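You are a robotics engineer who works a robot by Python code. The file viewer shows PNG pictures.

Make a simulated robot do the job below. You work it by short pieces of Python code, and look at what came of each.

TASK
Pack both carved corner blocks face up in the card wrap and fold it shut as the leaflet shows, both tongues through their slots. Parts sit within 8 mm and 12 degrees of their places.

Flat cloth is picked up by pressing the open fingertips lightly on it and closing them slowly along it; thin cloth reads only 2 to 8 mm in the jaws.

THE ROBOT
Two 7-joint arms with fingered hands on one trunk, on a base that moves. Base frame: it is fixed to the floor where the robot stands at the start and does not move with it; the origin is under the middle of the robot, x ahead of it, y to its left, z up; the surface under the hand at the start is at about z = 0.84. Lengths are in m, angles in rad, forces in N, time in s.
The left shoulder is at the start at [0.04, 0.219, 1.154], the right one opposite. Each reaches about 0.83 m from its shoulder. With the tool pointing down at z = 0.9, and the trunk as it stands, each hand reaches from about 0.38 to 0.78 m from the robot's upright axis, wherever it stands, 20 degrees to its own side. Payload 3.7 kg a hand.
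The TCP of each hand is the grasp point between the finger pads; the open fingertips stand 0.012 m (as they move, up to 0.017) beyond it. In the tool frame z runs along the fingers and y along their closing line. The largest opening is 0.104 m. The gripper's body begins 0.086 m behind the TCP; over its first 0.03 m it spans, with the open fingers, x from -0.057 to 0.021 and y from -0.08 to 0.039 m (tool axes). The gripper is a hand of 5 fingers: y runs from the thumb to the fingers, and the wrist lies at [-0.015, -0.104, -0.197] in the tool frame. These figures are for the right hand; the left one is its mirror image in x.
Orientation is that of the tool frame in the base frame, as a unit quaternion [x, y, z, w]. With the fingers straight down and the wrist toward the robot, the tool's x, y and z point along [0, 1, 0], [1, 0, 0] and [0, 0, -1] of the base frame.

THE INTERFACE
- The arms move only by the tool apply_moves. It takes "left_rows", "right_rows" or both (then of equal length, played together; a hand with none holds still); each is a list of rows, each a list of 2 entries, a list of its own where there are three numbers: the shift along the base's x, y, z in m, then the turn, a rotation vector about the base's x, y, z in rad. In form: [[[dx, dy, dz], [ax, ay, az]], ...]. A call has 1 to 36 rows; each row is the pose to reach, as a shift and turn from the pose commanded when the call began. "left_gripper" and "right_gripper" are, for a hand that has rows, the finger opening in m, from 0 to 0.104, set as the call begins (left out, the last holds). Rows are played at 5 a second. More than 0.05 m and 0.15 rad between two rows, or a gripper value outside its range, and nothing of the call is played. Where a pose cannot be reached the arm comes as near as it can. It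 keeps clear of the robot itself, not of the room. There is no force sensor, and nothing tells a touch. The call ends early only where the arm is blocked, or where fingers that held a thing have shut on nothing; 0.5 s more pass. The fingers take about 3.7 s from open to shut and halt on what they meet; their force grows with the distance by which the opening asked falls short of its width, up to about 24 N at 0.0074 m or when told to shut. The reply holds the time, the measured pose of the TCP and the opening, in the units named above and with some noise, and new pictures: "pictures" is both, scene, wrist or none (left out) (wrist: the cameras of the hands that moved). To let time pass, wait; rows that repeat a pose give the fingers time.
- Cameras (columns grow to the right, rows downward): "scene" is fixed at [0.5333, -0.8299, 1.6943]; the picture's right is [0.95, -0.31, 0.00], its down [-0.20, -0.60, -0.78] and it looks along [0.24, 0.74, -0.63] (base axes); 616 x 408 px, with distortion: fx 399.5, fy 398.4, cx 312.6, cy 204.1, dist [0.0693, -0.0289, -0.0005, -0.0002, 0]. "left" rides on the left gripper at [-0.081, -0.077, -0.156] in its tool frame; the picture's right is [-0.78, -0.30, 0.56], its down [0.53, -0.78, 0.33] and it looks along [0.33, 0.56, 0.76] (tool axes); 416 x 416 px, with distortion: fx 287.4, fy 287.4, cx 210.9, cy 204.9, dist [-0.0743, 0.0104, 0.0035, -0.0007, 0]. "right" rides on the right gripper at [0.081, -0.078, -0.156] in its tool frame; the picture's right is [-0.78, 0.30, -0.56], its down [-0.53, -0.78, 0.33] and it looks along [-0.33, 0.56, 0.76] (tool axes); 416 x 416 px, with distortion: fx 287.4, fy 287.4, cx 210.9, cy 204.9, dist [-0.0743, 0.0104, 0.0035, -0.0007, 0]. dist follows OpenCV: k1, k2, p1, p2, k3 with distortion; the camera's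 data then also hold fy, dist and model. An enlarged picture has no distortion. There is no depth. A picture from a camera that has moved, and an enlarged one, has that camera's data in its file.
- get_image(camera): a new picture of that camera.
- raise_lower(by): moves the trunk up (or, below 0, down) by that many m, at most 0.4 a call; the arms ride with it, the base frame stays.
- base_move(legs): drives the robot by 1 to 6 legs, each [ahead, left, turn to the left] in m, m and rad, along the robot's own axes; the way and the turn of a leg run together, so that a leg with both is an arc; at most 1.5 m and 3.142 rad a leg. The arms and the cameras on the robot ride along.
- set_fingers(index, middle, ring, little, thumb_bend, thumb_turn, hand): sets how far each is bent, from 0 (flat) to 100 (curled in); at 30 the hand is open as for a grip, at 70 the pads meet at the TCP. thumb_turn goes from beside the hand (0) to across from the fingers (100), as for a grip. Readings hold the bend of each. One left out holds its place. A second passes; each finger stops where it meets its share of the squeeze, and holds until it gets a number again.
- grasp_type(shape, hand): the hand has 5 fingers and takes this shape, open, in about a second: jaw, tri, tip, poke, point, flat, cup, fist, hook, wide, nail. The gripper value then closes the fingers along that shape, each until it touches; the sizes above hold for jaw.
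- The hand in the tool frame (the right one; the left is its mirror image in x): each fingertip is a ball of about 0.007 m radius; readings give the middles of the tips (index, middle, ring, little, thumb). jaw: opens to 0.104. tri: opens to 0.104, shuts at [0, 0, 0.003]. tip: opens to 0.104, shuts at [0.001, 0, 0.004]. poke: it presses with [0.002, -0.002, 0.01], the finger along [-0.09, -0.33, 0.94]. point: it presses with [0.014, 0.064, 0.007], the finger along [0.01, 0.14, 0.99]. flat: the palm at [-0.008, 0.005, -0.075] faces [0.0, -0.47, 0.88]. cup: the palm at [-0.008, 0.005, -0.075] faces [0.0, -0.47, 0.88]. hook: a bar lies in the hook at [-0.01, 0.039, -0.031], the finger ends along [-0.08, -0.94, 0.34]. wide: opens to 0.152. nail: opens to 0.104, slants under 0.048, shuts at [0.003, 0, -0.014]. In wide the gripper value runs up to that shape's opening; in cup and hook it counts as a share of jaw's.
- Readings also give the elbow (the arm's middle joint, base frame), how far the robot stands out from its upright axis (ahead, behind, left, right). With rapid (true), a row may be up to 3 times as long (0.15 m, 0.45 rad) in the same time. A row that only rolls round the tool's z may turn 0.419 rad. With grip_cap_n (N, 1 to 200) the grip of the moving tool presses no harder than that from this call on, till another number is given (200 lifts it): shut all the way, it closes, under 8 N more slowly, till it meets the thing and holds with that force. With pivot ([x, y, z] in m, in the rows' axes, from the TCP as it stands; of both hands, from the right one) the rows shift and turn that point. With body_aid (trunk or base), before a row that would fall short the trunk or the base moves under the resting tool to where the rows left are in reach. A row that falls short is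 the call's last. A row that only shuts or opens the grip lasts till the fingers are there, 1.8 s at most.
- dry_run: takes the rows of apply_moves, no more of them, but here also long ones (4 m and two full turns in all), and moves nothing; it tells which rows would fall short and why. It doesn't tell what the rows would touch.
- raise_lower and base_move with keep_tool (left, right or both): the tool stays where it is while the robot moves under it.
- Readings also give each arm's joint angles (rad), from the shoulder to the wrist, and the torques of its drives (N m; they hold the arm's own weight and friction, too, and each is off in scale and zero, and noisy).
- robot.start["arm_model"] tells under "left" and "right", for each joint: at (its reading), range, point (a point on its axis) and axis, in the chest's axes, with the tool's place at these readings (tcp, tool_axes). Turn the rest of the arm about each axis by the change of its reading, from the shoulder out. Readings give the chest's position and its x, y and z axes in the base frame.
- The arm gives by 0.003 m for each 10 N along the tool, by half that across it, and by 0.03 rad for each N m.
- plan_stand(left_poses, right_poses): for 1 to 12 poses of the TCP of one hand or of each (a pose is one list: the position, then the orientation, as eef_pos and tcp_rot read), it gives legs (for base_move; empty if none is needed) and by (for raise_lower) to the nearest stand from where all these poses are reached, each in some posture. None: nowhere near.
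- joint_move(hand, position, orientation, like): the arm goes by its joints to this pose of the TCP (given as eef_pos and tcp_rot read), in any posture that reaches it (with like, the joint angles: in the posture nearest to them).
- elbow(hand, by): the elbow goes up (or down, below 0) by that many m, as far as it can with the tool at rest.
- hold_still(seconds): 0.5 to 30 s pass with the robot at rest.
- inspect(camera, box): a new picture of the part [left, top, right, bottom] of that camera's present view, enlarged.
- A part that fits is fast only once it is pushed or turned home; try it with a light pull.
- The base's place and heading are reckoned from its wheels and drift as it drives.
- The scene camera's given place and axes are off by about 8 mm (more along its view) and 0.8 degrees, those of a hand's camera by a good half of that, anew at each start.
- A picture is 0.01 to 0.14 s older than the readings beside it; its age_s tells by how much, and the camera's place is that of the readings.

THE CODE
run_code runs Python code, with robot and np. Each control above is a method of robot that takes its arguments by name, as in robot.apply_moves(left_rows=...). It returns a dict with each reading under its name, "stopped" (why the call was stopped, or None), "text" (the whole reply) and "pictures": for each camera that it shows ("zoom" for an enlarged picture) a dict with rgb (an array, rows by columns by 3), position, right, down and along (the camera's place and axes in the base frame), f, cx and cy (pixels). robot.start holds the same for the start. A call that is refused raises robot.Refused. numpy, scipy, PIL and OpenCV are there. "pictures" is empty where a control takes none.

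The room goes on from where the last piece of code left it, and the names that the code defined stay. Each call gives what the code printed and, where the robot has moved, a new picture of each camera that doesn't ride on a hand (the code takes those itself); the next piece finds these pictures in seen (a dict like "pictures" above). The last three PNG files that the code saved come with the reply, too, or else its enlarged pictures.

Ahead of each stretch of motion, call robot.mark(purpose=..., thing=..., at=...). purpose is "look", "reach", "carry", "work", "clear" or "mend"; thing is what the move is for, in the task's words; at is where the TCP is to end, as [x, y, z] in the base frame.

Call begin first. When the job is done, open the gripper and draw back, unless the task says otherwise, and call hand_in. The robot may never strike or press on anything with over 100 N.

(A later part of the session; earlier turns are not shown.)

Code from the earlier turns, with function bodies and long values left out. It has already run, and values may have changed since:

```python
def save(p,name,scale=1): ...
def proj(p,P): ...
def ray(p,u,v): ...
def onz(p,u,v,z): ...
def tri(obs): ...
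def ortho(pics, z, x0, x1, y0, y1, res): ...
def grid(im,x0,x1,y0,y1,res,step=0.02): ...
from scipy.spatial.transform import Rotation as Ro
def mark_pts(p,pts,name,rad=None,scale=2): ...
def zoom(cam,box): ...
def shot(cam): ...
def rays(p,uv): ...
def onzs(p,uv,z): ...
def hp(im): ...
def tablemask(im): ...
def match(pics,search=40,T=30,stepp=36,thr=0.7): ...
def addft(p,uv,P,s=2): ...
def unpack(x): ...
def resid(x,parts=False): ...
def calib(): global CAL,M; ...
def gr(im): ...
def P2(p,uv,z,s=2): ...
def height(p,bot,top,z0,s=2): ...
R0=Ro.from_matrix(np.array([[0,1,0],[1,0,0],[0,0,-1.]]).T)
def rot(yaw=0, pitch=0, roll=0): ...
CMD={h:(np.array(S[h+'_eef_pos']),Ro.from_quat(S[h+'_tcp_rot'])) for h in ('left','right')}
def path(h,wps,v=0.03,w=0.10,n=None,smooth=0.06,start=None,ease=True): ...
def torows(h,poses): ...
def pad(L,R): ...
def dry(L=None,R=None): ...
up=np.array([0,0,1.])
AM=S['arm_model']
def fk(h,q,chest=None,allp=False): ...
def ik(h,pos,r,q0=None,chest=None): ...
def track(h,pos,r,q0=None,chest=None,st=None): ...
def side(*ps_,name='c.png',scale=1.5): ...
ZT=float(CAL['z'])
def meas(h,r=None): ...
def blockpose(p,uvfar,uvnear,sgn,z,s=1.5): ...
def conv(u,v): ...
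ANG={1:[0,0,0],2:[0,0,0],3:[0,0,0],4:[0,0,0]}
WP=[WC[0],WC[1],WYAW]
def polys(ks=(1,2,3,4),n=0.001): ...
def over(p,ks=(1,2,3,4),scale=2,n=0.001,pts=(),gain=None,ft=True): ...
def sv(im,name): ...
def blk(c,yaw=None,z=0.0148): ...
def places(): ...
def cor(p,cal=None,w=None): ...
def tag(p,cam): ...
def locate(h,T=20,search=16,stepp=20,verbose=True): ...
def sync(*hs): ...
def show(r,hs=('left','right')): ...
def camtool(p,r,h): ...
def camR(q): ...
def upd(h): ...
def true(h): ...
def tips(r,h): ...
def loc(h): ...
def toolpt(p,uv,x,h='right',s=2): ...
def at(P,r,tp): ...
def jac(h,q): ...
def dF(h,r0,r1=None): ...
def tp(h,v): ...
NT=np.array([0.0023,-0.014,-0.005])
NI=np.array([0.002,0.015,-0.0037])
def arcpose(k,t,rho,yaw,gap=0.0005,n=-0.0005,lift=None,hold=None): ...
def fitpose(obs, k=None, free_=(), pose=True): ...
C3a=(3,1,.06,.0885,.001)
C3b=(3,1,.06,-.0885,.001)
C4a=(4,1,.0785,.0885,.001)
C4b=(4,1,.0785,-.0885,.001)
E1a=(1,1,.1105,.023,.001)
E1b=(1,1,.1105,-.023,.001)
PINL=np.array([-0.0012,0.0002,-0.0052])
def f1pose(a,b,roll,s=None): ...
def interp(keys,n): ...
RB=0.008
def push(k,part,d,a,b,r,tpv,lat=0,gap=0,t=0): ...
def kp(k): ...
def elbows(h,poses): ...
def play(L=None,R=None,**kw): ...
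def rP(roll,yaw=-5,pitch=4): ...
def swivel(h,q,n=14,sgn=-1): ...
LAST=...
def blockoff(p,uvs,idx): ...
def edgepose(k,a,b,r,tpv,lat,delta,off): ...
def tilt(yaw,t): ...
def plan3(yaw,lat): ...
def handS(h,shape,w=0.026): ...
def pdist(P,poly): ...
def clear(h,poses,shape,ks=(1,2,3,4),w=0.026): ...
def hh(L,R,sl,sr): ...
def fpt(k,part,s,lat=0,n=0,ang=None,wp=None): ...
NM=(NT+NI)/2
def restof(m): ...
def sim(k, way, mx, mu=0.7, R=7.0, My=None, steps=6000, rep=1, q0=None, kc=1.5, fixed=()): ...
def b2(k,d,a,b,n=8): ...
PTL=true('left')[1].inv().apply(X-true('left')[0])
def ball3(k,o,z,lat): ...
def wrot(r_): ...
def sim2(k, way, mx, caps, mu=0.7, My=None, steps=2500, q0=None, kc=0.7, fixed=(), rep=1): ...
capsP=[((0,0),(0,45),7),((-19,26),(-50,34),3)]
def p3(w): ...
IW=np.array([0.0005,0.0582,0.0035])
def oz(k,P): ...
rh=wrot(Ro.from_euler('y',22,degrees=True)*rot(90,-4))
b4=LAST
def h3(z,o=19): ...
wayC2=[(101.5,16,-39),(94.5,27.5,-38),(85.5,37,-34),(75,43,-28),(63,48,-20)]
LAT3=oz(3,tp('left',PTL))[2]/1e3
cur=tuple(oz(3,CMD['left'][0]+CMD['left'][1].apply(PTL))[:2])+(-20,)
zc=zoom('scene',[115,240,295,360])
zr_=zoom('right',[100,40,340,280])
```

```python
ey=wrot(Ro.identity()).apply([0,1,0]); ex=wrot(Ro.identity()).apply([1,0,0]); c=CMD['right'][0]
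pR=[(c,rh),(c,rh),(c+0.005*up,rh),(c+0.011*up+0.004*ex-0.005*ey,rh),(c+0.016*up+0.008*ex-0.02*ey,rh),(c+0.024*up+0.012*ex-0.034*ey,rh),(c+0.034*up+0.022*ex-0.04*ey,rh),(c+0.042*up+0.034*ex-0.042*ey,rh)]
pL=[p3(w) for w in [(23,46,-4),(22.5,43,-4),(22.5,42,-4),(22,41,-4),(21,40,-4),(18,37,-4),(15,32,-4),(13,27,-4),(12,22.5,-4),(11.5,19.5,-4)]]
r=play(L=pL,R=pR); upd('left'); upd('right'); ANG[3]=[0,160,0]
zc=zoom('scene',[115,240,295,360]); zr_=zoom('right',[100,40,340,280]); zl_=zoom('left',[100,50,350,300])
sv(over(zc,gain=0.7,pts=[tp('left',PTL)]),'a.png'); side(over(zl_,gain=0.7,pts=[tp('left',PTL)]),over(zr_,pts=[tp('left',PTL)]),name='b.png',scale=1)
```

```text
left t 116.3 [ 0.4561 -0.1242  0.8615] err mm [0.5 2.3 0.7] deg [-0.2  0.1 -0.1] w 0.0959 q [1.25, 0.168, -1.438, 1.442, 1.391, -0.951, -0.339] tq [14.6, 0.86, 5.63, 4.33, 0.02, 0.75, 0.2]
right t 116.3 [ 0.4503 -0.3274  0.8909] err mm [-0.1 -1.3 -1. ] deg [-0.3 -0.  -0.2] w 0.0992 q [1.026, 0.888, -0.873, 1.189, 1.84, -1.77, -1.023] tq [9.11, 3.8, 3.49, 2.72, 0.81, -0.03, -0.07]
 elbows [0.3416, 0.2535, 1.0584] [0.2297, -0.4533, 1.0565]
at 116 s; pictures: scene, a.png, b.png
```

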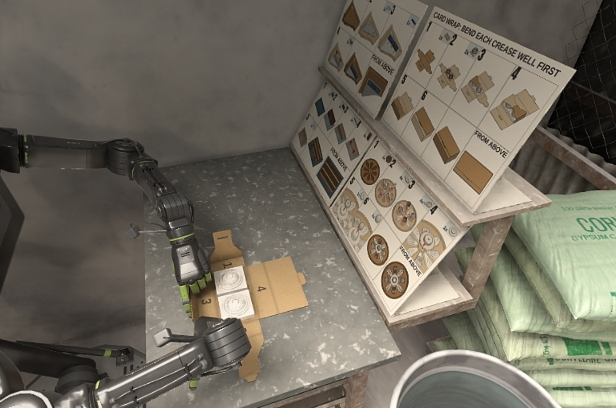

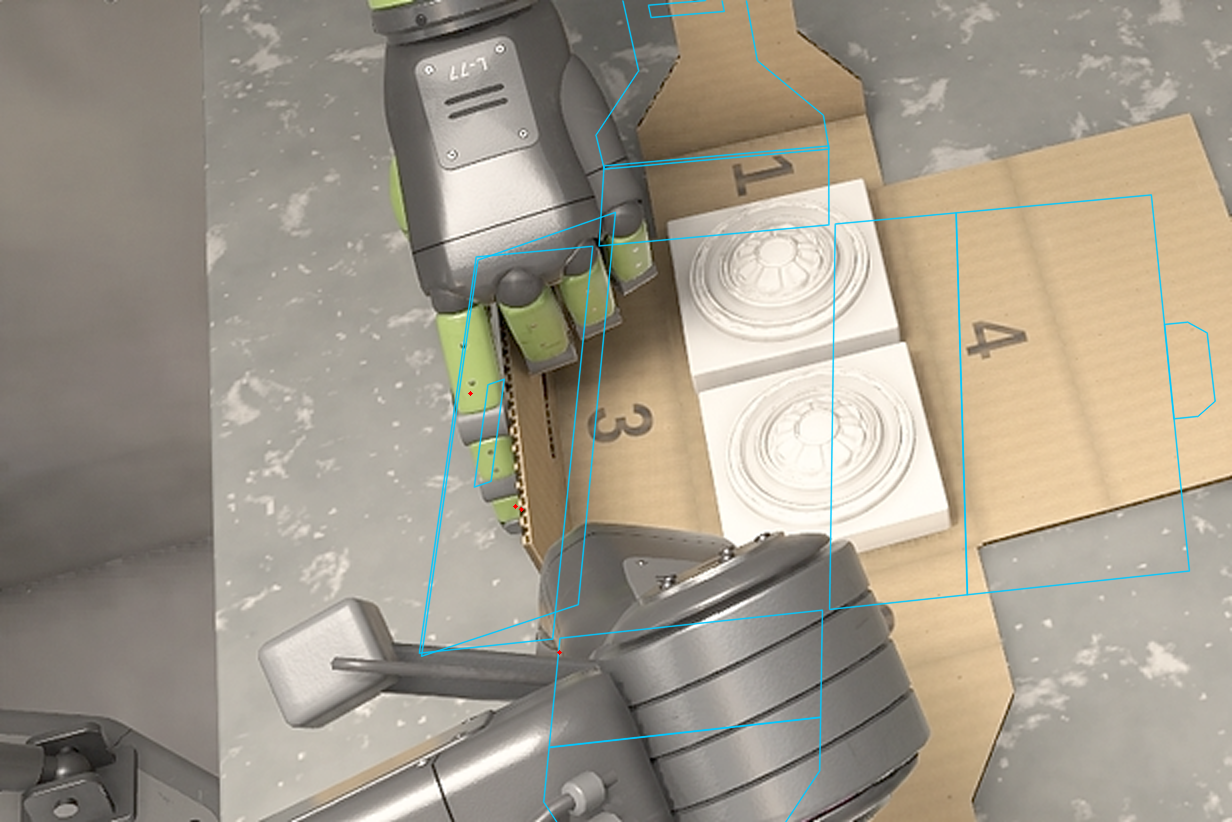

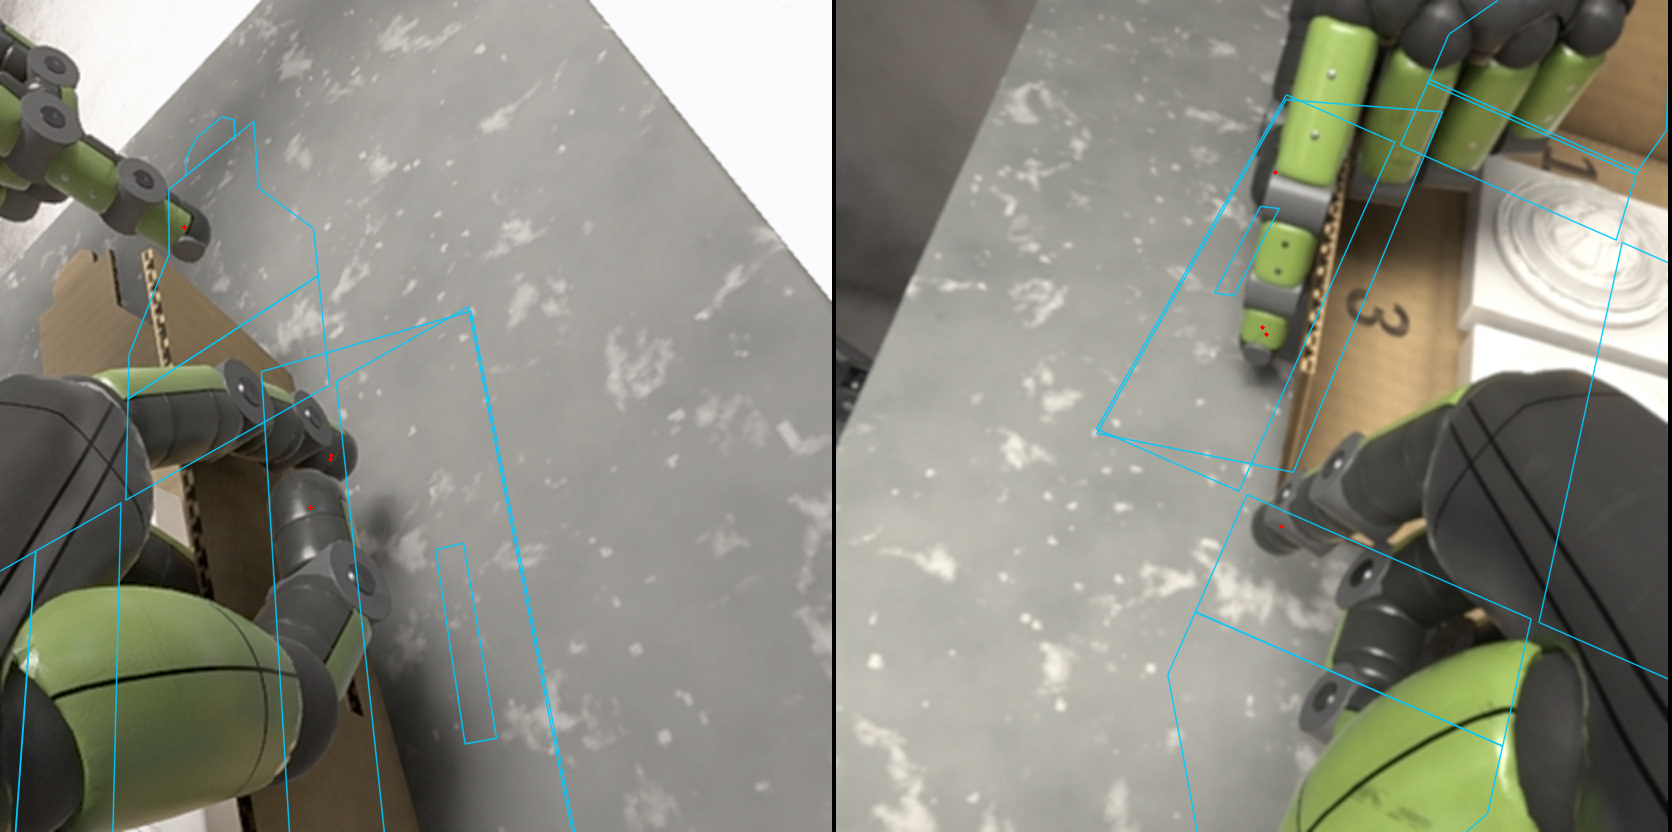

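```python
import inspect as _i
print(PTL,IW,NT,NI,NM,PINL,RB)
zc=zoom('scene',[115,220,325,360]); pl=shot('left'); pr=shot('right')
sv(over(zc,ks=()),'a.png'); side(over(pl,ks=()),over(pr,ks=()),name='b.png',scale=1); sc=shot('scene'); sv(over(sc,ks=()),'c.png')
```

```text
[-0.0121  0.0629  0.002 ] [0.0005 0.0582 0.0035] [ 0.0023 -0.014  -0.005 ] [ 0.002   0.015  -0.0037] [ 0.0022  0.0005 -0.0043] [-0.0012  0.0002 -0.0052] 0.008
at 116 s; pictures: a.png, b.png, c.png
```

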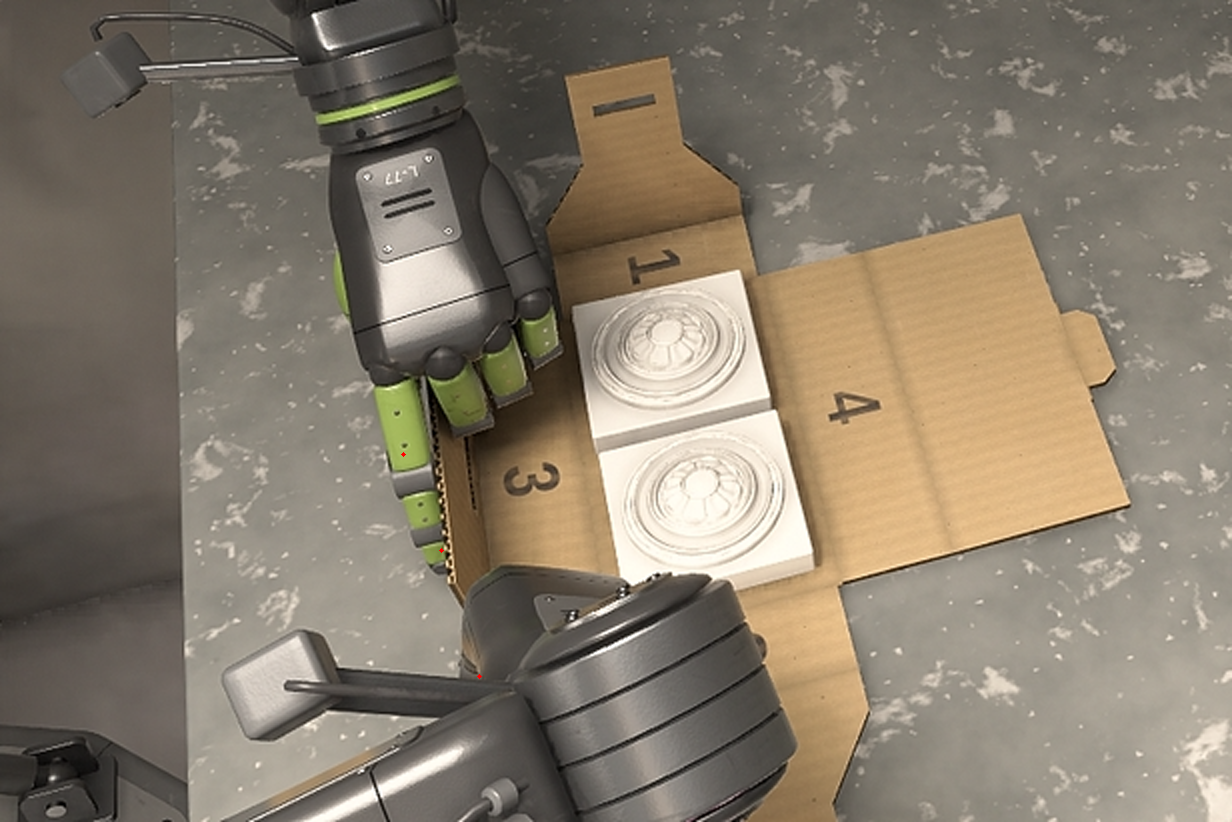

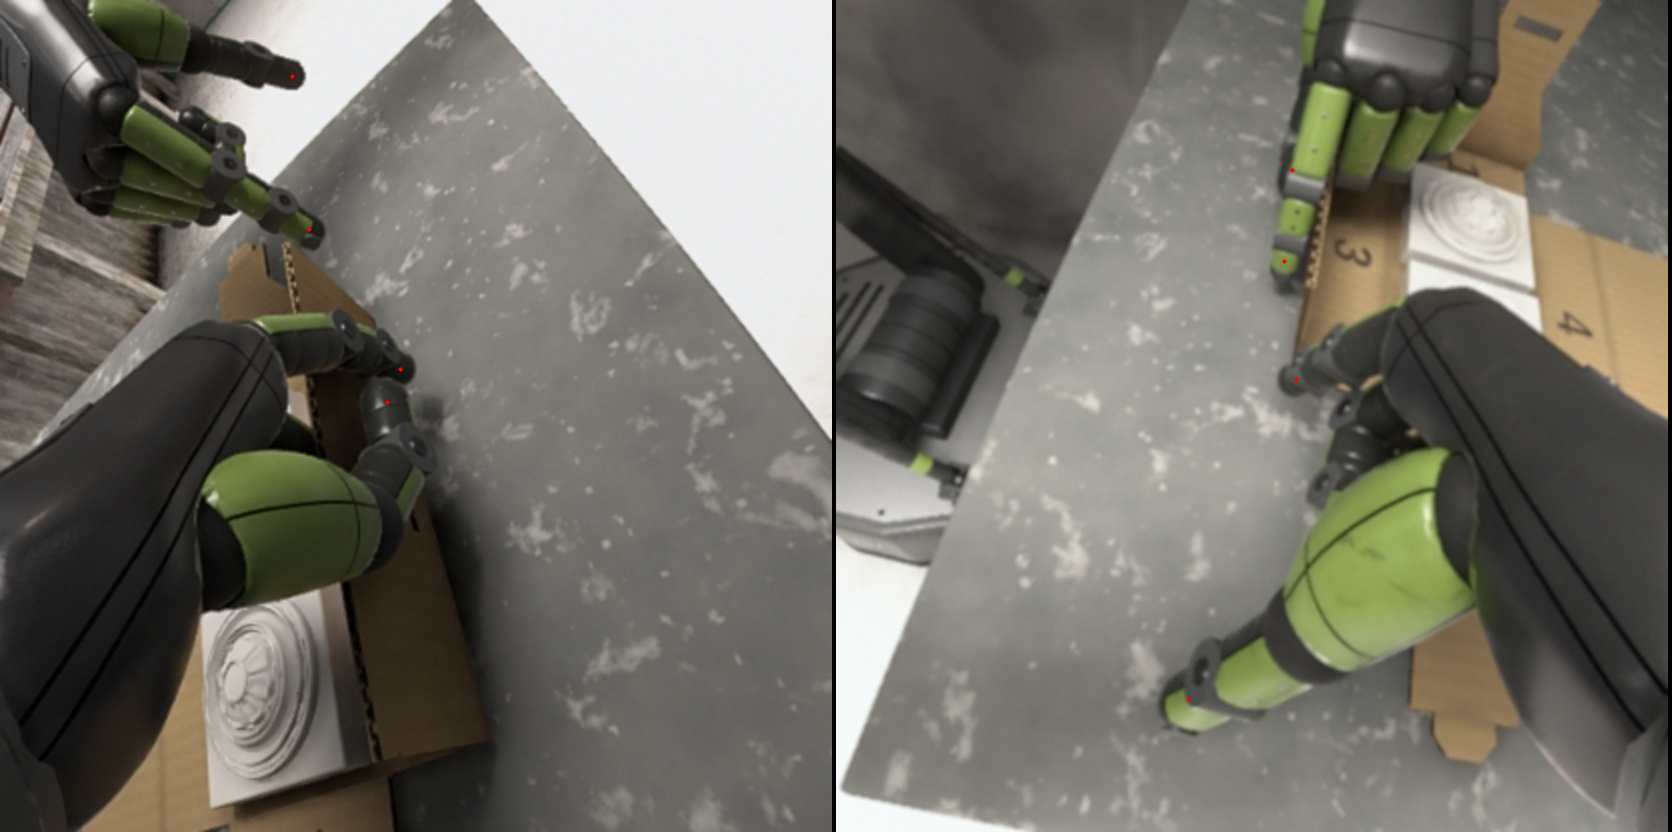

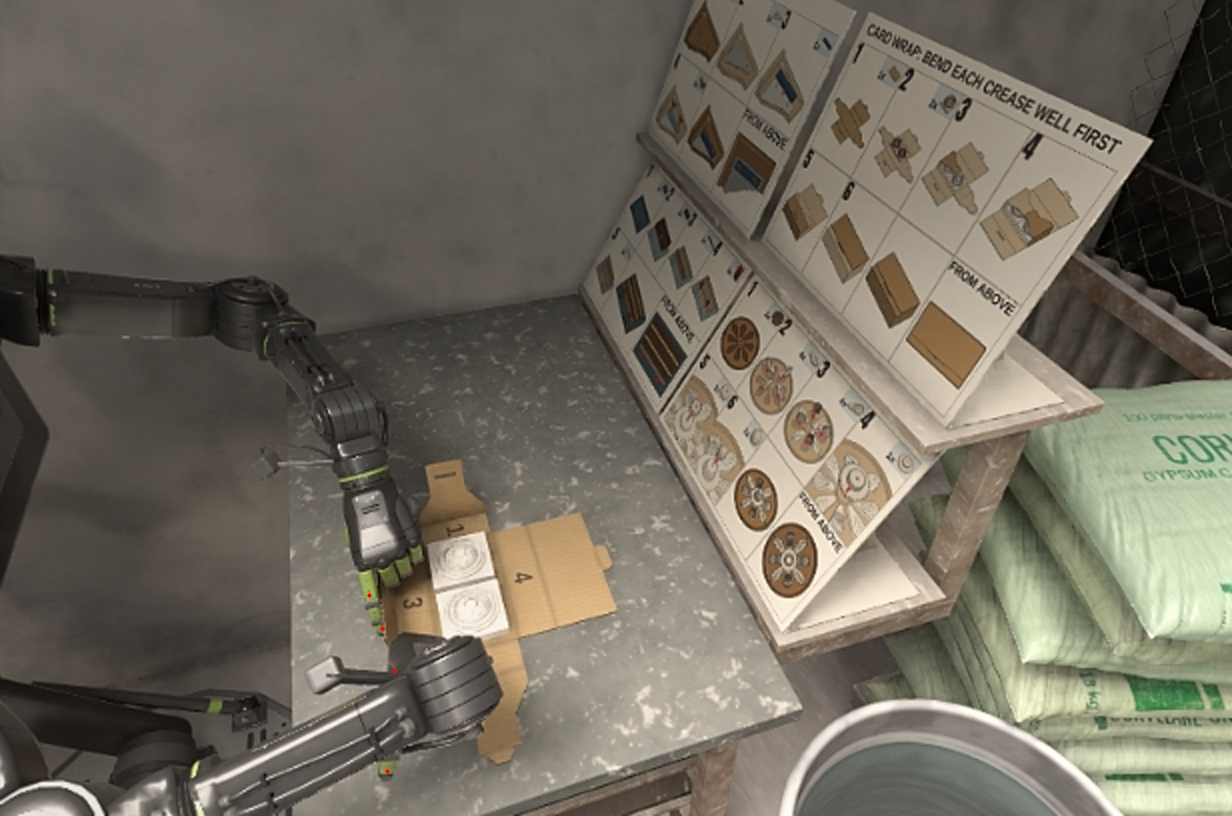

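```python
print(C3a,C3b,C4a,C4b,E1a,E1b)
WP[:]=[0.55,-0.13,3]; ANG[3]=[5,70,0]
fitpose([(zc,(1020,214),(4,1,0.0785,0.0885,0.001)),(zc,(1129,504),(4,1,0.0785,-0.0885,0.001)),(zc,(841,583),(4,0,0,-0.0885,0.001))])
fitpose([(zc,(565,76),(1,1,0.1105,-0.023,0.001)),(zc,(667,57),(1,1,0.1105,0.023,0.001)),(zc,(742,214),(1,1,0,0.045,0.001)),(zc,(553,254),(1,1,0,-0.045,0.001))],k=1,free_=(0,1),pose=False)
fitpose([(pl,(376,760),(3,1,0.06,0.0885,0)),(pl,(287,245),(3,1,0.06,-0.0885,0)),(pl,(487,743),(3,1,0,0.0885,-0.001))],k=3,free_=(0,1),pose=False)
sv(over(zc,pts=places()),'a.png'); side(over(pl,gain=.7),over(pr),name='b.png',scale=1)
print(tips(LAST,'left').round(4)); print(tips(LAST,'right').round(4))
print([oz(3,t) for t in tips(LAST,'left')])
```

```text
(3, 1, 0.06, 0.0885, 0.001) (3, 1, 0.06, -0.0885, 0.001) (4, 1, 0.0785, 0.0885, 0.001) (4, 1, 0.0785, -0.0885, 0.001) (1, 1, 0.1105, 0.023, 0.001) (1, 1, 0.1105, -0.023, 0.001)
WP [ 0.5539 -0.1494 -0.2166] ang None res [-0.4  0.7  0.2  0.3  0.1 -0.9]
WP [ 0.5539 -0.1494 -0.2166] ang [10.5 79.7  0. ] res [-0.4  0.5  0.3 -0.5 -0.6 -0.4 -0.6  0.7]
WP [ 0.5539 -0.1494 -0.2166] ang [10.7 71.1  0. ] res [ 0.4  0.9 -0.9 -1.1  1.5 -0.3]
[[ 0.4462 -0.189   0.8631]
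 [ 0.4609 -0.1182  0.9211]
 [ 0.4764 -0.1146  0.9271]
 [ 0.4881 -0.1132  0.9324]
 [ 0.4385 -0.1569  0.8898]]
[[ 0.4571 -0.2685  0.8857]
 [ 0.4753 -0.3311  0.9316]
 [ 0.4928 -0.3368  0.933 ]
 [ 0.5061 -0.3394  0.9349]
 [ 0.4406 -0.3834  0.893 ]]
[array([ 60. ,  23.5, -40. ]), array([45.6, 81.5, 30.8]), array([30.1, 87.5, 34.5]), array([18.4, 92.8, 35.9]), array([67.9, 50.2, -8. ])]
at 116 s; pictures: a.png, b.png
```

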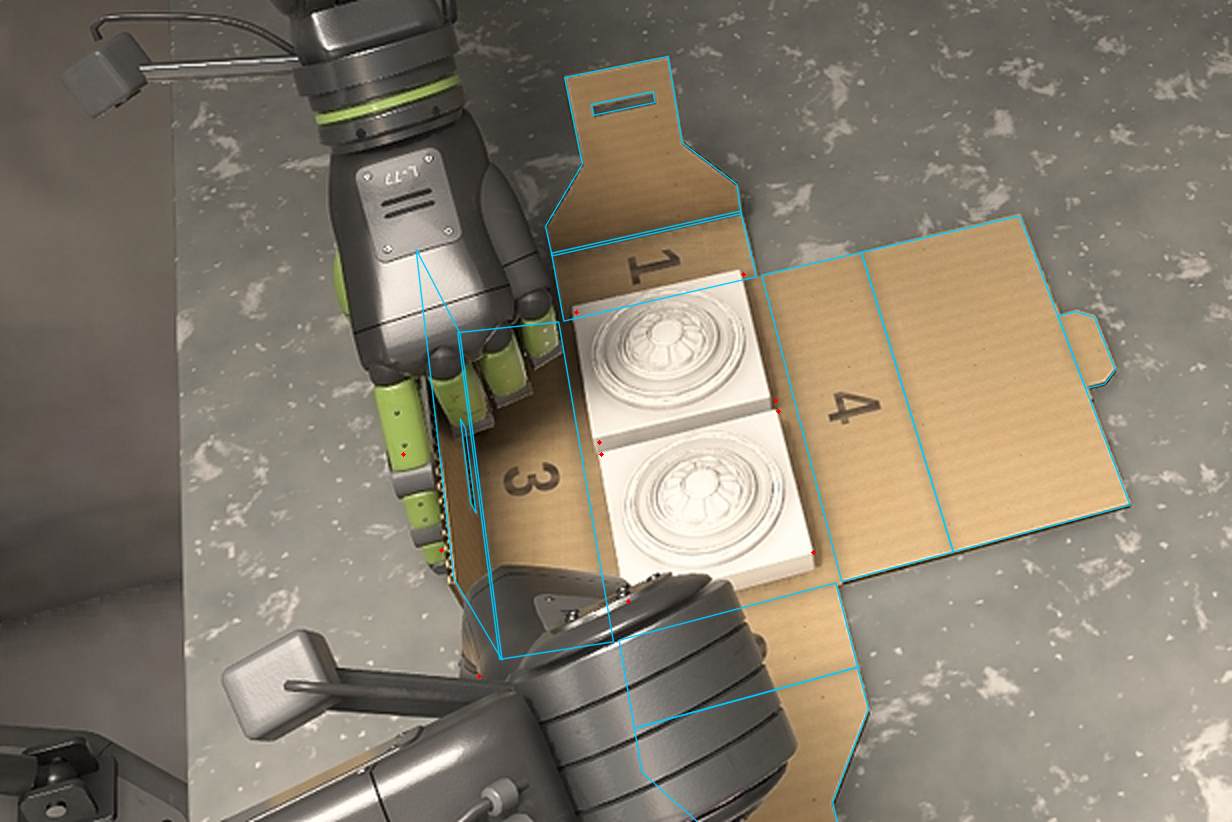

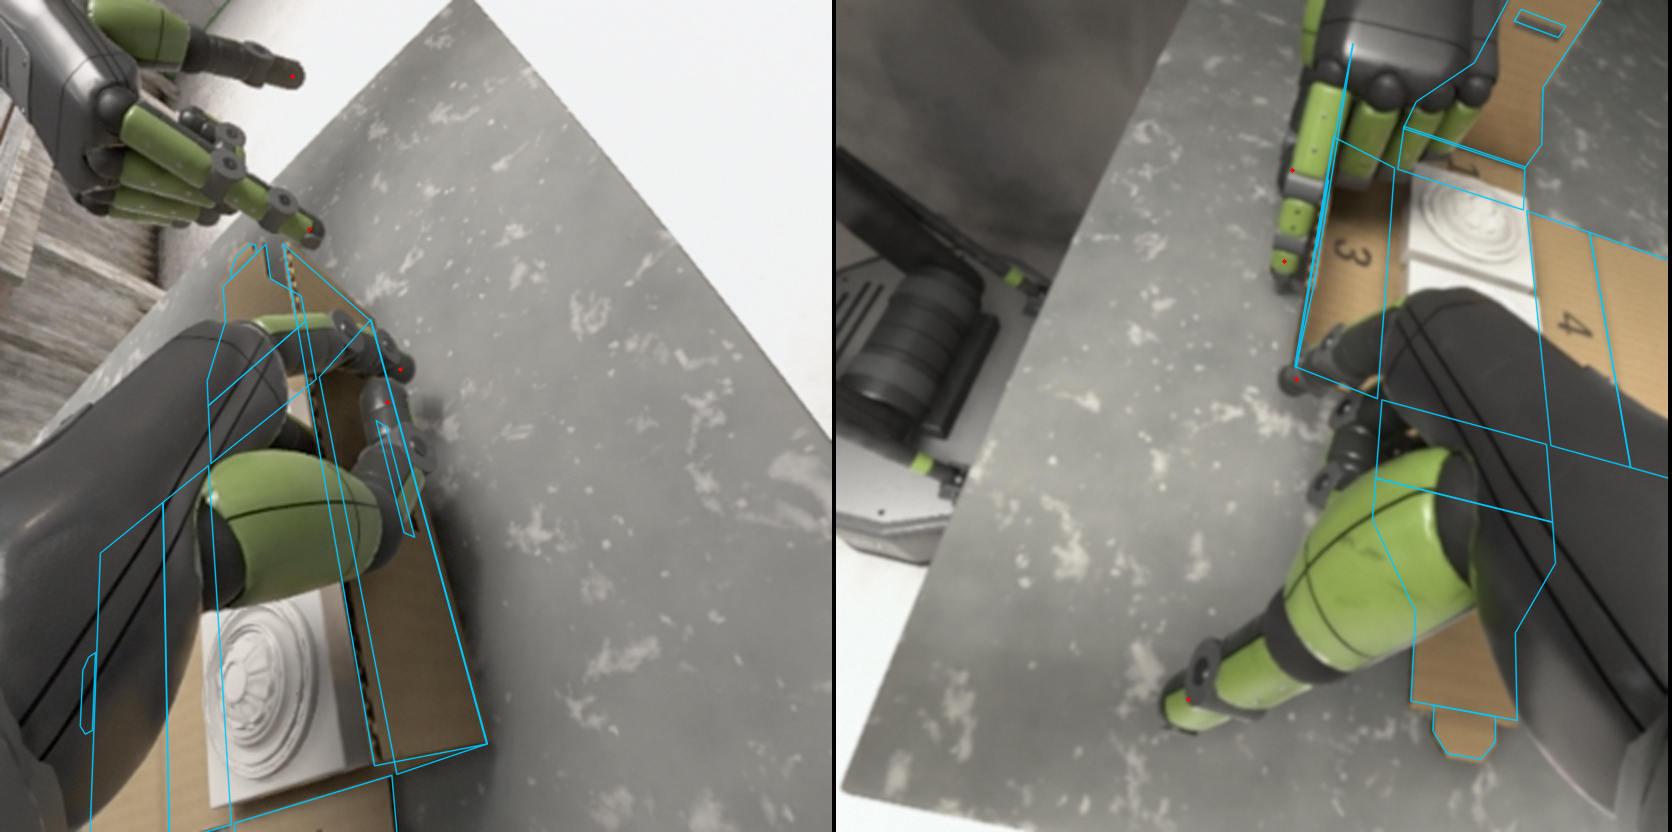

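```python
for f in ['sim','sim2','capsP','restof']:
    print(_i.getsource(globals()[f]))
print(LAT3); print(np.array(LAST['right_fingertips'])); print(np.array(LAST['left_fingertips']))
print(CMD['left'][0], (CMD['left'][1]*R0.inv()).as_euler('ZXY',degrees=True)); print(LAST['left_joint angles'],LAST['right_joint angles'])
print(AM['right']['range'],AM['left']['range'])
print([k for k in LAST.keys()])
```

```text
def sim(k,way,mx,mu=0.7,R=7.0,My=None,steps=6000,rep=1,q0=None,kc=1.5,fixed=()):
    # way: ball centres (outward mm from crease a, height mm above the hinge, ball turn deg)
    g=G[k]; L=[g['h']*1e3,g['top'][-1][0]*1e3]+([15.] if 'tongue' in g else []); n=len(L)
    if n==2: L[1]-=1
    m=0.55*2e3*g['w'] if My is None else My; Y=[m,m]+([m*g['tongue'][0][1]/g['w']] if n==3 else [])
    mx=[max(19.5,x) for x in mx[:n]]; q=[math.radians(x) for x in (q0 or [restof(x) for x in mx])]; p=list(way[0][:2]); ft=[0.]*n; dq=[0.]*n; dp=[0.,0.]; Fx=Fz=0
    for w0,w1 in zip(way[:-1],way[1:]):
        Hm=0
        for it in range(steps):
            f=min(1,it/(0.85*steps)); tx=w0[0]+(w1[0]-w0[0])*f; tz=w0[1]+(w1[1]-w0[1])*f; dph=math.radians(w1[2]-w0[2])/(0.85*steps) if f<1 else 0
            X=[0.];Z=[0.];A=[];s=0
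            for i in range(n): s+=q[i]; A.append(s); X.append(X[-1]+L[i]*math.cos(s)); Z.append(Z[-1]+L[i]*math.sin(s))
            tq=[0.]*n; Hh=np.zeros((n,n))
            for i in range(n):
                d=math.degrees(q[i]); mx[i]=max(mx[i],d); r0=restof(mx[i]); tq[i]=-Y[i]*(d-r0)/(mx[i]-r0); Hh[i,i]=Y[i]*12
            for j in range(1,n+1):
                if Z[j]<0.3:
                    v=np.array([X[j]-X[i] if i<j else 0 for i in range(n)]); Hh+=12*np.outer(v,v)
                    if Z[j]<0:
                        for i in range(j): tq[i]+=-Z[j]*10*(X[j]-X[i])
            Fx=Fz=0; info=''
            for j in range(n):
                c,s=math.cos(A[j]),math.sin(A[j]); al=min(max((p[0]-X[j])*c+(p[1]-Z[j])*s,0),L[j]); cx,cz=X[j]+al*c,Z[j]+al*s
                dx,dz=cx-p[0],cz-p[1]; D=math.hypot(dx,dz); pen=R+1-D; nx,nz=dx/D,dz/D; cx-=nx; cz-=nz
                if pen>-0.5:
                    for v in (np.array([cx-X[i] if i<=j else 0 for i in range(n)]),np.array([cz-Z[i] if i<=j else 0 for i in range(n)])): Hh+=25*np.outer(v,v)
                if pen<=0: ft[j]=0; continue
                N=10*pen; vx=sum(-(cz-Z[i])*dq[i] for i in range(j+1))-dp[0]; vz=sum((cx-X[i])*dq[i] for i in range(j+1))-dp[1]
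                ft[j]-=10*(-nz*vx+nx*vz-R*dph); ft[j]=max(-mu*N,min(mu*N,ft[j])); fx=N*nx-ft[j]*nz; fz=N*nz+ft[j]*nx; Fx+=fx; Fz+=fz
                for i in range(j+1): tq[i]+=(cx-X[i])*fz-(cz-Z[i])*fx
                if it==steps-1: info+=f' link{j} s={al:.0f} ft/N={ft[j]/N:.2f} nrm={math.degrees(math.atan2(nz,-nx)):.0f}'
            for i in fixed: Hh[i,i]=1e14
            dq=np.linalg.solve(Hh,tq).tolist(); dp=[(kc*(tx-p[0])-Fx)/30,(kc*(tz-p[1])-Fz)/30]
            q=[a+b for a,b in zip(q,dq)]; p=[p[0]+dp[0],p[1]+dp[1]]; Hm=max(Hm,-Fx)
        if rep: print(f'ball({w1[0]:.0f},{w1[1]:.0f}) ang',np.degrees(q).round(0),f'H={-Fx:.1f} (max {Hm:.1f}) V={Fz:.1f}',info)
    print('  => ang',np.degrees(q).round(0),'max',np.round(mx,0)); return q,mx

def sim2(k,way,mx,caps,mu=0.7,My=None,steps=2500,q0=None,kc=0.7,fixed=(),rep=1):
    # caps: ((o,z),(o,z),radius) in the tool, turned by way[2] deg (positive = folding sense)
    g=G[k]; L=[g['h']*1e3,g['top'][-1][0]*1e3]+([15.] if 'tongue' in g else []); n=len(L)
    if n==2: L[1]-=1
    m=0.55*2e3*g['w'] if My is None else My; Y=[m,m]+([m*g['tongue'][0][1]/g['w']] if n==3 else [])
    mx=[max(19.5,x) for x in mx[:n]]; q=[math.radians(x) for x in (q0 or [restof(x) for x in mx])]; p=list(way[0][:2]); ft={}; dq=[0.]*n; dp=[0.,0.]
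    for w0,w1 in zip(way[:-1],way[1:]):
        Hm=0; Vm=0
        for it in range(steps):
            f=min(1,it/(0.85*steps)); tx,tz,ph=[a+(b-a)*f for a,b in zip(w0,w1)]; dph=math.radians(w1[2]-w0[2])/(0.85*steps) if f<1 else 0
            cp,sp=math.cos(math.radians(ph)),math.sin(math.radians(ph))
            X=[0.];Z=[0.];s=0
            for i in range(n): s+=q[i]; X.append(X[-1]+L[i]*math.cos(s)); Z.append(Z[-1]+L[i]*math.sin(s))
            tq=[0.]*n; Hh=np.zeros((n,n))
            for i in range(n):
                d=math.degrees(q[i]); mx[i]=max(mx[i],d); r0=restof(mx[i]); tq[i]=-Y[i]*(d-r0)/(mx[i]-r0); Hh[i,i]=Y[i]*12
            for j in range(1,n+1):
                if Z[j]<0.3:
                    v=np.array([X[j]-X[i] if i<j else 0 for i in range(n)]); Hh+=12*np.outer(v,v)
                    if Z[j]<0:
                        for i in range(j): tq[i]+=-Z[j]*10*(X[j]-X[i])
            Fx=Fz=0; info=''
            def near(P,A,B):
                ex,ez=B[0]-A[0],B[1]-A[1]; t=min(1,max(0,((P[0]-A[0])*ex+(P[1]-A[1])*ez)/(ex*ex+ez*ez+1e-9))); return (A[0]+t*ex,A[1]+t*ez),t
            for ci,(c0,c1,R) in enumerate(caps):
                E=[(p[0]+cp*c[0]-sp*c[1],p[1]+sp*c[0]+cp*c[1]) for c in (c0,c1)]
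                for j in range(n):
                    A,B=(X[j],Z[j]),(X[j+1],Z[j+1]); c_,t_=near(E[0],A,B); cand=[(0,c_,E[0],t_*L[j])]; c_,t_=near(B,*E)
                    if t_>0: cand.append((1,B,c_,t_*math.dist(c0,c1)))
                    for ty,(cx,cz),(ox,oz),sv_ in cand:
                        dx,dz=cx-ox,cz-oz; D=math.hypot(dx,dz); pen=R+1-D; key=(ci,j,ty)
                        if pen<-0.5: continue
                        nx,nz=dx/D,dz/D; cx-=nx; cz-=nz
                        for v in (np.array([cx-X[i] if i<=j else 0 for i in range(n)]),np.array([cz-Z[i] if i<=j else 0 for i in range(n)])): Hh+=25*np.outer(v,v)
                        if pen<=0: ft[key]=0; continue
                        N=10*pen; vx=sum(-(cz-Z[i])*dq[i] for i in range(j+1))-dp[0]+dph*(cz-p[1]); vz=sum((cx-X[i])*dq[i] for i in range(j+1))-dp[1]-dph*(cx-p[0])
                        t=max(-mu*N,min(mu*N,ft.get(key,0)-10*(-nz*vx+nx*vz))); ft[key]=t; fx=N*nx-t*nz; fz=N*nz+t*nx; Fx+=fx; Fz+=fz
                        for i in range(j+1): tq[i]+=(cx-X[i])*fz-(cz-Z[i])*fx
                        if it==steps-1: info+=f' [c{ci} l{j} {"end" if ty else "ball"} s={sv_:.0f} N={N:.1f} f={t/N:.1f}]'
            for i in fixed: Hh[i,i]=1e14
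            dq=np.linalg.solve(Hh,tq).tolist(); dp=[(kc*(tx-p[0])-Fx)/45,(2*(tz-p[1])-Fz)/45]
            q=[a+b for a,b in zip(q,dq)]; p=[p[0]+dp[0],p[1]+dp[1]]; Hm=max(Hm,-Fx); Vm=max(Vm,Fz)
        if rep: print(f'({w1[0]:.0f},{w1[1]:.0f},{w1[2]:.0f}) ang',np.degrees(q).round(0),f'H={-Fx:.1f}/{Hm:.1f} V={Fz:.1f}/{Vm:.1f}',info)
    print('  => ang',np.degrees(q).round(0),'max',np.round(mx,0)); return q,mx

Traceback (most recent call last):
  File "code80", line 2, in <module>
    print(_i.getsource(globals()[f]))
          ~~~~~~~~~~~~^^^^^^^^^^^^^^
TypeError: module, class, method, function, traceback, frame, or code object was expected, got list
at 116 s; pictures: none, as the robot has not moved
```

```python
print(capsP,LAT3); print(np.array(LAST['right_fingertips'])); print(np.array(LAST['left_fingertips']))
print(CMD['left'][0], (CMD['left'][1]*R0.inv()).as_euler('ZXY',degrees=True)); print(LAST['left_joint angles'],LAST['right_joint angles'])
print(AM['right']['range'],AM['left']['range'])
print([k for k in LAST.keys()])
way3=[(63,24,0),(63,50,0),(*b2(3,43,3,100),0),(*b2(3,35,0,130),0),(*b2(3,31,0,160),0),(b2(3,31,0,160)[0]-3,b2(3,31,0,160)[1]-2,0)]
print(np.round(way3,1))
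for mu in (0.4,1.0): sim2(3,way3,[36,130],capsP,mu=mu,kc=0.6)
```

```text
[((0, 0), (0, 45), 7), ((-19, 26), (-50, 34), 3)] -0.049
[[ 0.0003  0.0581  0.002 ]
 [-0.0091 -0.0042 -0.0468]
 [-0.0255 -0.0074 -0.0547]
 [-0.0374 -0.0082 -0.0615]
 [-0.0001 -0.0582  0.0025]]
[[-0.0136  0.0622  0.0003]
 [ 0.0087 -0.0067 -0.0576]
 [ 0.0247 -0.0094 -0.0626]
 [ 0.0368 -0.01   -0.0671]
 [-0.0178  0.0302 -0.0273]]
[ 0.4556 -0.1265  0.8608] [-86.7718   3.881   -0.9692]
[1.25, 0.168, -1.438, 1.442, 1.391, -0.951, -0.339] [1.026, 0.888, -0.873, 1.189, 1.84, -1.77, -1.023]
[[-1.15192, 2.96706], [-0.40143, 2.56563], [-2.56563, 2.56563], [0.03491, 2.51327], [-2.86234, 2.86234], [-2.00713, 2.00713], [-3.00197, 3.00197]] [[-1.15192, 2.96706], [-0.40143, 2.56563], [-2.56563, 2.56563], [0.03491, 2.51327], [-2.86234, 2.86234], [-2.00713, 2.00713], [-3.00197, 3.00197]]
['stopped', 'text', 't', 'left_eef_pos', 'left_tcp_rot', 'left_width', 'left_shape', 'left_bend', 'left_fingertips', 'left_joint angles', 'left_joint torques', 'left_elbow', 'right_eef_pos', 'right_tcp_rot', 'right_width', 'right_shape', 'right_bend', 'right_fingertips', 'right_joint angles', 'right_joint torques', 'right_elbow', "left joints allow a turn about the tool's z of", "right joints allow a turn about the tool's z of", 'trunk travel left (down, up)', 'robot x, y, heading', 'stands out', 'chest position', 'chest axes', 'pictures']
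[[63.  24.   0. ]
 [63.  50.   0. ]
 [43.1 46.1  0. ]
 [28.6 32.   0. ]
 [18.6 18.1  0. ]
 [15.6 16.1  0. ]]
(63,50,0) ang [11. 71.] H=0.0/0.0 V=0.0/0.0 
(43,46,0) ang [14. 88.] H=0.7/1.0 V=-0.5/0.0  [c0 l1 ball s=35 N=0.8 f=0.4]
(29,32,0) ang [  8. 123.] H=1.8/3.2 V=-2.4/0.0  [c0 l1 ball s=29 N=3.0 f=0.2]
(19,18,0) ang [  4. 155.] H=2.7/2.8 V=-2.9/0.0  [c0 l1 ball s=26 N=3.7 f=-0.4]
(16,16,0) ang [  4. 162.] H=2.2/2.7 V=-2.9/0.0  [c0 l1 ball s=29 N=3.4 f=-0.4]
  => ang [  4. 162.] max [ 36. 162.]
(63,50,0) ang [11. 71.] H=0.0/0.0 V=0.0/0.0 
(43,46,0) ang [ 8. 94.] H=0.8/1.1 V=-1.2/0.0  [c0 l1 ball s=40 N=1.0 f=1.0]
(29,32,0) ang [ -0. 126.] H=0.7/1.2 V=-3.5/0.0  [c0 l1 ball s=36 N=2.6 f=0.9]
(19,18,0) ang [ -0. 157.] H=-0.2/0.7 V=-3.4/0.0  [c0 l1 ball s=32 N=3.1 f=0.5]
(16,16,0) ang [  1. 162.] H=0.8/0.8 V=-3.0/0.0  [c0 l1 ball s=32 N=3.1 f=0.0]
  => ang [  1. 162.] max [ 36. 162.]
at 116 s; pictures: none, as the robot has not moved
```

```python
MW=np.array([0.0002,0,0.0025])
for yaw in (80,90):
  for ln in (0,5,10,15):
    r=wrot(tilt(yaw,ln)); P=at(ball3(4,24,8,0),r,MW); q,e,er=track('right',P[0],r); print(yaw,ln,q,e,er,fk('right',q,allp=True)[2][3].round(3))
# tongue pinch at various wrap x
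for wx in (0.43,0.44,0.45):
    r=rot(90); P=np.array([wx+0.1815,-0.14,ZT-0.004]); q,e,er=track('right',P,r); print(wx,q,e,er,fk('right',q,allp=True)[2][3].round(3))
print(LAST['chest position'],LAST['trunk travel left (down, up)'])
loc('right'); loc('left')
```

```text
80 0 [ 1.21  0.31 -0.95  0.63  1.58 -1.34 -1.25] 0.0 0.0 [ 0.332 -0.301  1.058]
80 5 [ 1.15  0.39 -0.94  0.82  1.55 -1.26 -1.2 ] 0.0 0.0 [ 0.319 -0.326  1.044]
80 10 [ 1.1   0.44 -0.93  0.96  1.51 -1.19 -1.18] 0.0 0.0 [ 0.308 -0.341  1.033]
80 15 [ 1.04  0.49 -0.91  1.08  1.47 -1.11 -1.16] 0.0 0.0 [ 0.295 -0.355  1.021]
90 0 [ 1.32  0.16 -0.96  0.25  1.62 -1.45 -1.59] 0.1 0.0 [ 0.349 -0.254  1.089]
90 5 [ 1.21  0.3  -0.95  0.62  1.59 -1.37 -1.45] 0.0 0.0 [ 0.333 -0.298  1.058]
90 10 [ 1.15  0.38 -0.93  0.81  1.56 -1.3  -1.4 ] 0.0 0.0 [ 0.32  -0.323  1.044]
90 15 [ 1.1   0.44 -0.92  0.96  1.53 -1.22 -1.38] 0.0 0.0 [ 0.308 -0.341  1.033]
0.43 [ 1.22  0.25 -0.97  0.53  1.61 -1.41 -1.45] 0.0 0.0 [ 0.337 -0.283  1.059]
0.44 [ 1.28  0.16 -0.97  0.3   1.61 -1.42 -1.57] 0.0 0.0 [ 0.346 -0.254  1.076]
0.45 [ 1.33  0.09 -0.98  0.13  1.63 -1.41 -1.66] 3.4 1.1 [ 0.352 -0.232  1.091]
[0.003, -0.0014, 1.1544] [-0.392, 0.08]
right locate n 152 mm [ 3.6 -0.5 -0.2] deg [-0.03 -0.17  0.01] med res 0.11
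right t 116.3 [ 0.4495 -0.3253  0.892 ] err mm [-0.9  0.8  0.1] deg [-0.2 -0.2 -0.1] w 0.0992 q [1.026, 0.888, -0.873, 1.189, 1.84, -1.77, -1.023] tq [9.11, 3.8, 3.49, 2.72, 0.81, -0.03, -0.07]
 tips [[0.4568, -0.2679, 0.8864], [0.4403, -0.3828, 0.8936]]
left locate n 22 mm [ 0.4  0.2 -1.3] deg [-0.08  0.1  -0.14] med res 0.06
left t 116.3 [ 0.4561 -0.1261  0.8625] err mm [0.5 0.4 1.7] deg [-0.   0.3 -0.2] w 0.0959 q [1.25, 0.168, -1.438, 1.442, 1.391, -0.951, -0.339] tq [14.6, 0.86, 5.63, 4.33, 0.02, 0.75, 0.2]
 tips [[0.4458, -0.189, 0.8624], [0.4382, -0.1569, 0.8892]]
at 116 s; pictures: 471_zoom.png, 472_zoom.png, 473_zoom.png
```

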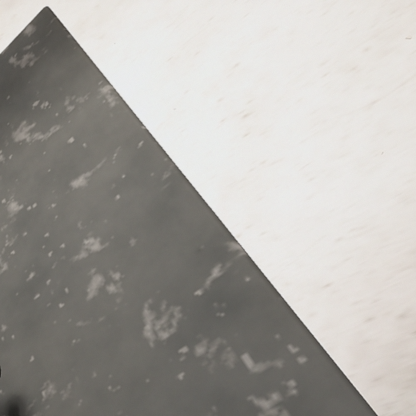

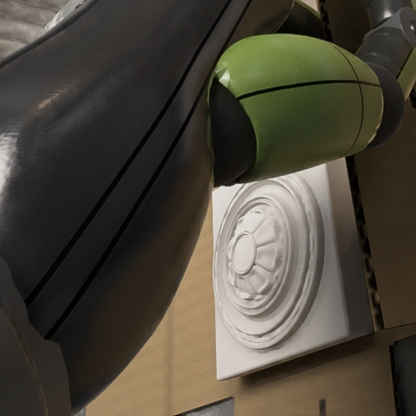

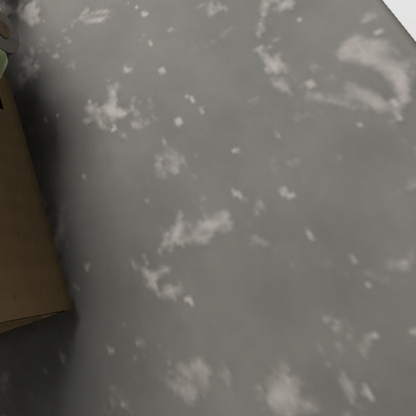

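```python
rA=wrot(rot(85,0,-8)); LAT3=-0.015
A1=at(ball3(4,25,16,0),rA,MW)
Rp=path('right',[(np.array([0.53,-0.30,0.905]),wrot(rot(83,0,8))),(np.array([0.615,-0.19,0.895]),rA),(A1[0]+[0,0,0.015],rA),A1],n=13)
Lp=path('left',[at(ball3(3,64,35,-0.035),wrot(rot(-84)),PTL),at(ball3(3,64,50,LAT3),wrot(rot(-80)),PTL)],n=13)
clear('right',Rp,'nail',w=0.104); clear('left',Lp,'point'); hh(Lp,Rp,'point','nail')
def p3(w): return at(ball3(3,w[0],w[1],LAT3),wrot(tilt(-80,-w[2])),PTL)
hh([p3(w) for w in way3],[A1]*6,'point','nail')
dry(Lp,Rp)
```

```text
clear 1 [196, 191, 184, 177, 163, 144, 125, 106, 89, 71, 54, 43, 40]
 clear 2 [65, 64, 64, 69, 71, 69, 67, 65, 62, 55, 47, 41, 38]
 clear 3 [13, 23, 45, 67, 80, 87, 96, 105, 109, 105, 95, 87, 83]
 clear 4 [124, 117, 108, 99, 87, 78, 70, 65, 61, 53, 40, 28, 24]
 clear tab [56, 60, 65, 70, 71, 69, 67, 65, 62, 54, 41, 29, 25]
 clear 1 [53, 54, 56, 58, 60, 61, 62, 63, 64, 64, 65, 66, 66]
 clear 2 [76, 77, 79, 81, 84, 86, 89, 93, 96, 100, 103, 105, 106]
 clear 3 [0, 0, -1, -1, -2, -3, -3, -2, 0, 1, 4, 5, 5]
 clear 4 [116, 117, 119, 121, 123, 125, 127, 129, 131, 133, 136, 137, 137]
 clear tab [14, 16, 19, 22, 25, 28, 31, 34, 37, 40, 42, 44, 45]
 hands [90, 91, 97, 94, 88, 80, 79, 82, 83, 86, 75, 67, 65]
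 hands [74, 65, 62, 57, 46, 43]
every row is in reach
left fingertips at the last pose, as now bent (base frame): [[0.442, -0.165, 0.894], [0.453, -0.093, 0.952], [0.468, -0.087, 0.957], [0.48, -0.085, 0.961], [0.433, -0.135, 0.921]]
right fingertips at the last pose, as now bent (base frame): [[0.631, -0.092, 0.856], [0.627, -0.154, 0.906], [0.641, -0.159, 0.916], [0.652, -0.161, 0.924], [0.62, -0.209, 0.856]]
at 116 s; pictures: scene
```

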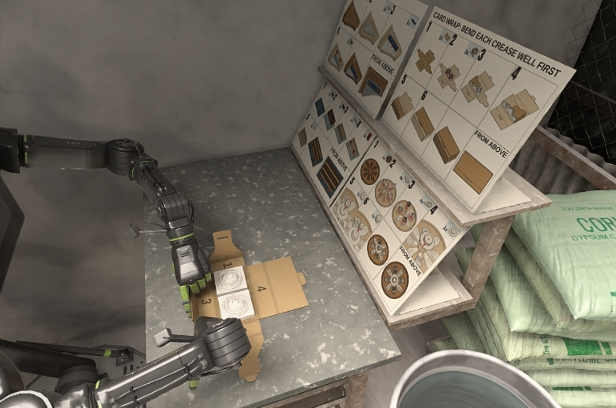

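```python
Lp=path('left',[at(ball3(3,60,38,-0.036),wrot(rot(-86,0,2)),PTL),at(ball3(3,63,51,LAT3),wrot(rot(-80)),PTL)],n=13)
clear('left',Lp,'point',ks=(3,))
robot.mark(purpose='mend',thing='card wrap',at=A1[0].tolist())
r=play(L=Lp,R=Rp); loc('right'); loc('left'); R_free=LAST
zc=zoom('scene',[115,220,325,360]); pl=shot('left'); pr=shot('right')
sv(over(zc,pts=places()),'a.png'); side(over(pl,gain=.7),over(pr),name='b.png',scale=1)
print([oz(4,t) for t in tips(LAST,'right')[[0,4]]],oz(3,tips(LAST,'left')[0]))
```

```text
clear 3 [0, 0, 0, 1, 1, 1, 2, 2, 3, 3, 3, 4, 4]
 clear tab [15, 17, 22, 27, 31, 34, 36, 38, 40, 42, 44, 45, 46]
left t 119.2 [ 0.4449 -0.0998  0.8945] err mm [0.4 0.1 2. ] deg [-0.3 -0.1 -0.2] w 0.0959 q [1.311, 0.26, -1.431, 1.581, 1.398, -0.993, -0.134] tq [14.08, 1.15, 5.96, 3.76, 0.02, 0.69, 0.14]
right t 119.2 [ 0.6251 -0.1483  0.8577] err mm [-1.1  1.3 -0.3] deg [-0.2 -0.2 -0.3] w 0.0992 q [1.155, 0.414, -0.953, 0.892, 1.545, -1.274, -1.25] tq [12.25, 0.34, 2.96, 4.03, 0.64, 0.65, -0.06]
 elbows [0.3416, 0.282, 1.0784] [0.3183, -0.3287, 1.0478]
right locate n 208 mm [ 2.8 -0.1  0.6] deg [ 0.05 -0.08 -0.04] med res 0.12
right t 119.2 [ 0.6251 -0.1493  0.8575] err mm [-1.1  0.3 -0.5] deg [-0.2 -0.2 -0.4] w 0.0992 q [1.155, 0.414, -0.953, 0.892, 1.545, -1.274, -1.25] tq [12.25, 0.34, 2.96, 4.03, 0.64, 0.65, -0.06]
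 tips [[0.6307, -0.0915, 0.8553], [0.6199, -0.2073, 0.8553]]
left locate n 50 mm [-0.1  0.5 -0.6] deg [-0.05  0.06 -0.01] med res 0.07
left t 119.2 [ 0.445  -0.0999  0.8948] err mm [ 0.4 -0.   2.2] deg [-0.3 -0.1 -0.3] w 0.0959 q [1.311, 0.26, -1.431, 1.581, 1.398, -0.993, -0.134] tq [14.08, 1.15, 5.96, 3.76, 0.02, 0.69, 0.14]
 tips [[0.4418, -0.1635, 0.8949], [0.4323, -0.1325, 0.9223]]
[array([29.1, 15.8, 58.2]), array([ 18.7,  15.7, -57.6])] [ 64.5  55.3 -14.6]
at 119 s; pictures: scene, a.png, b.png
```

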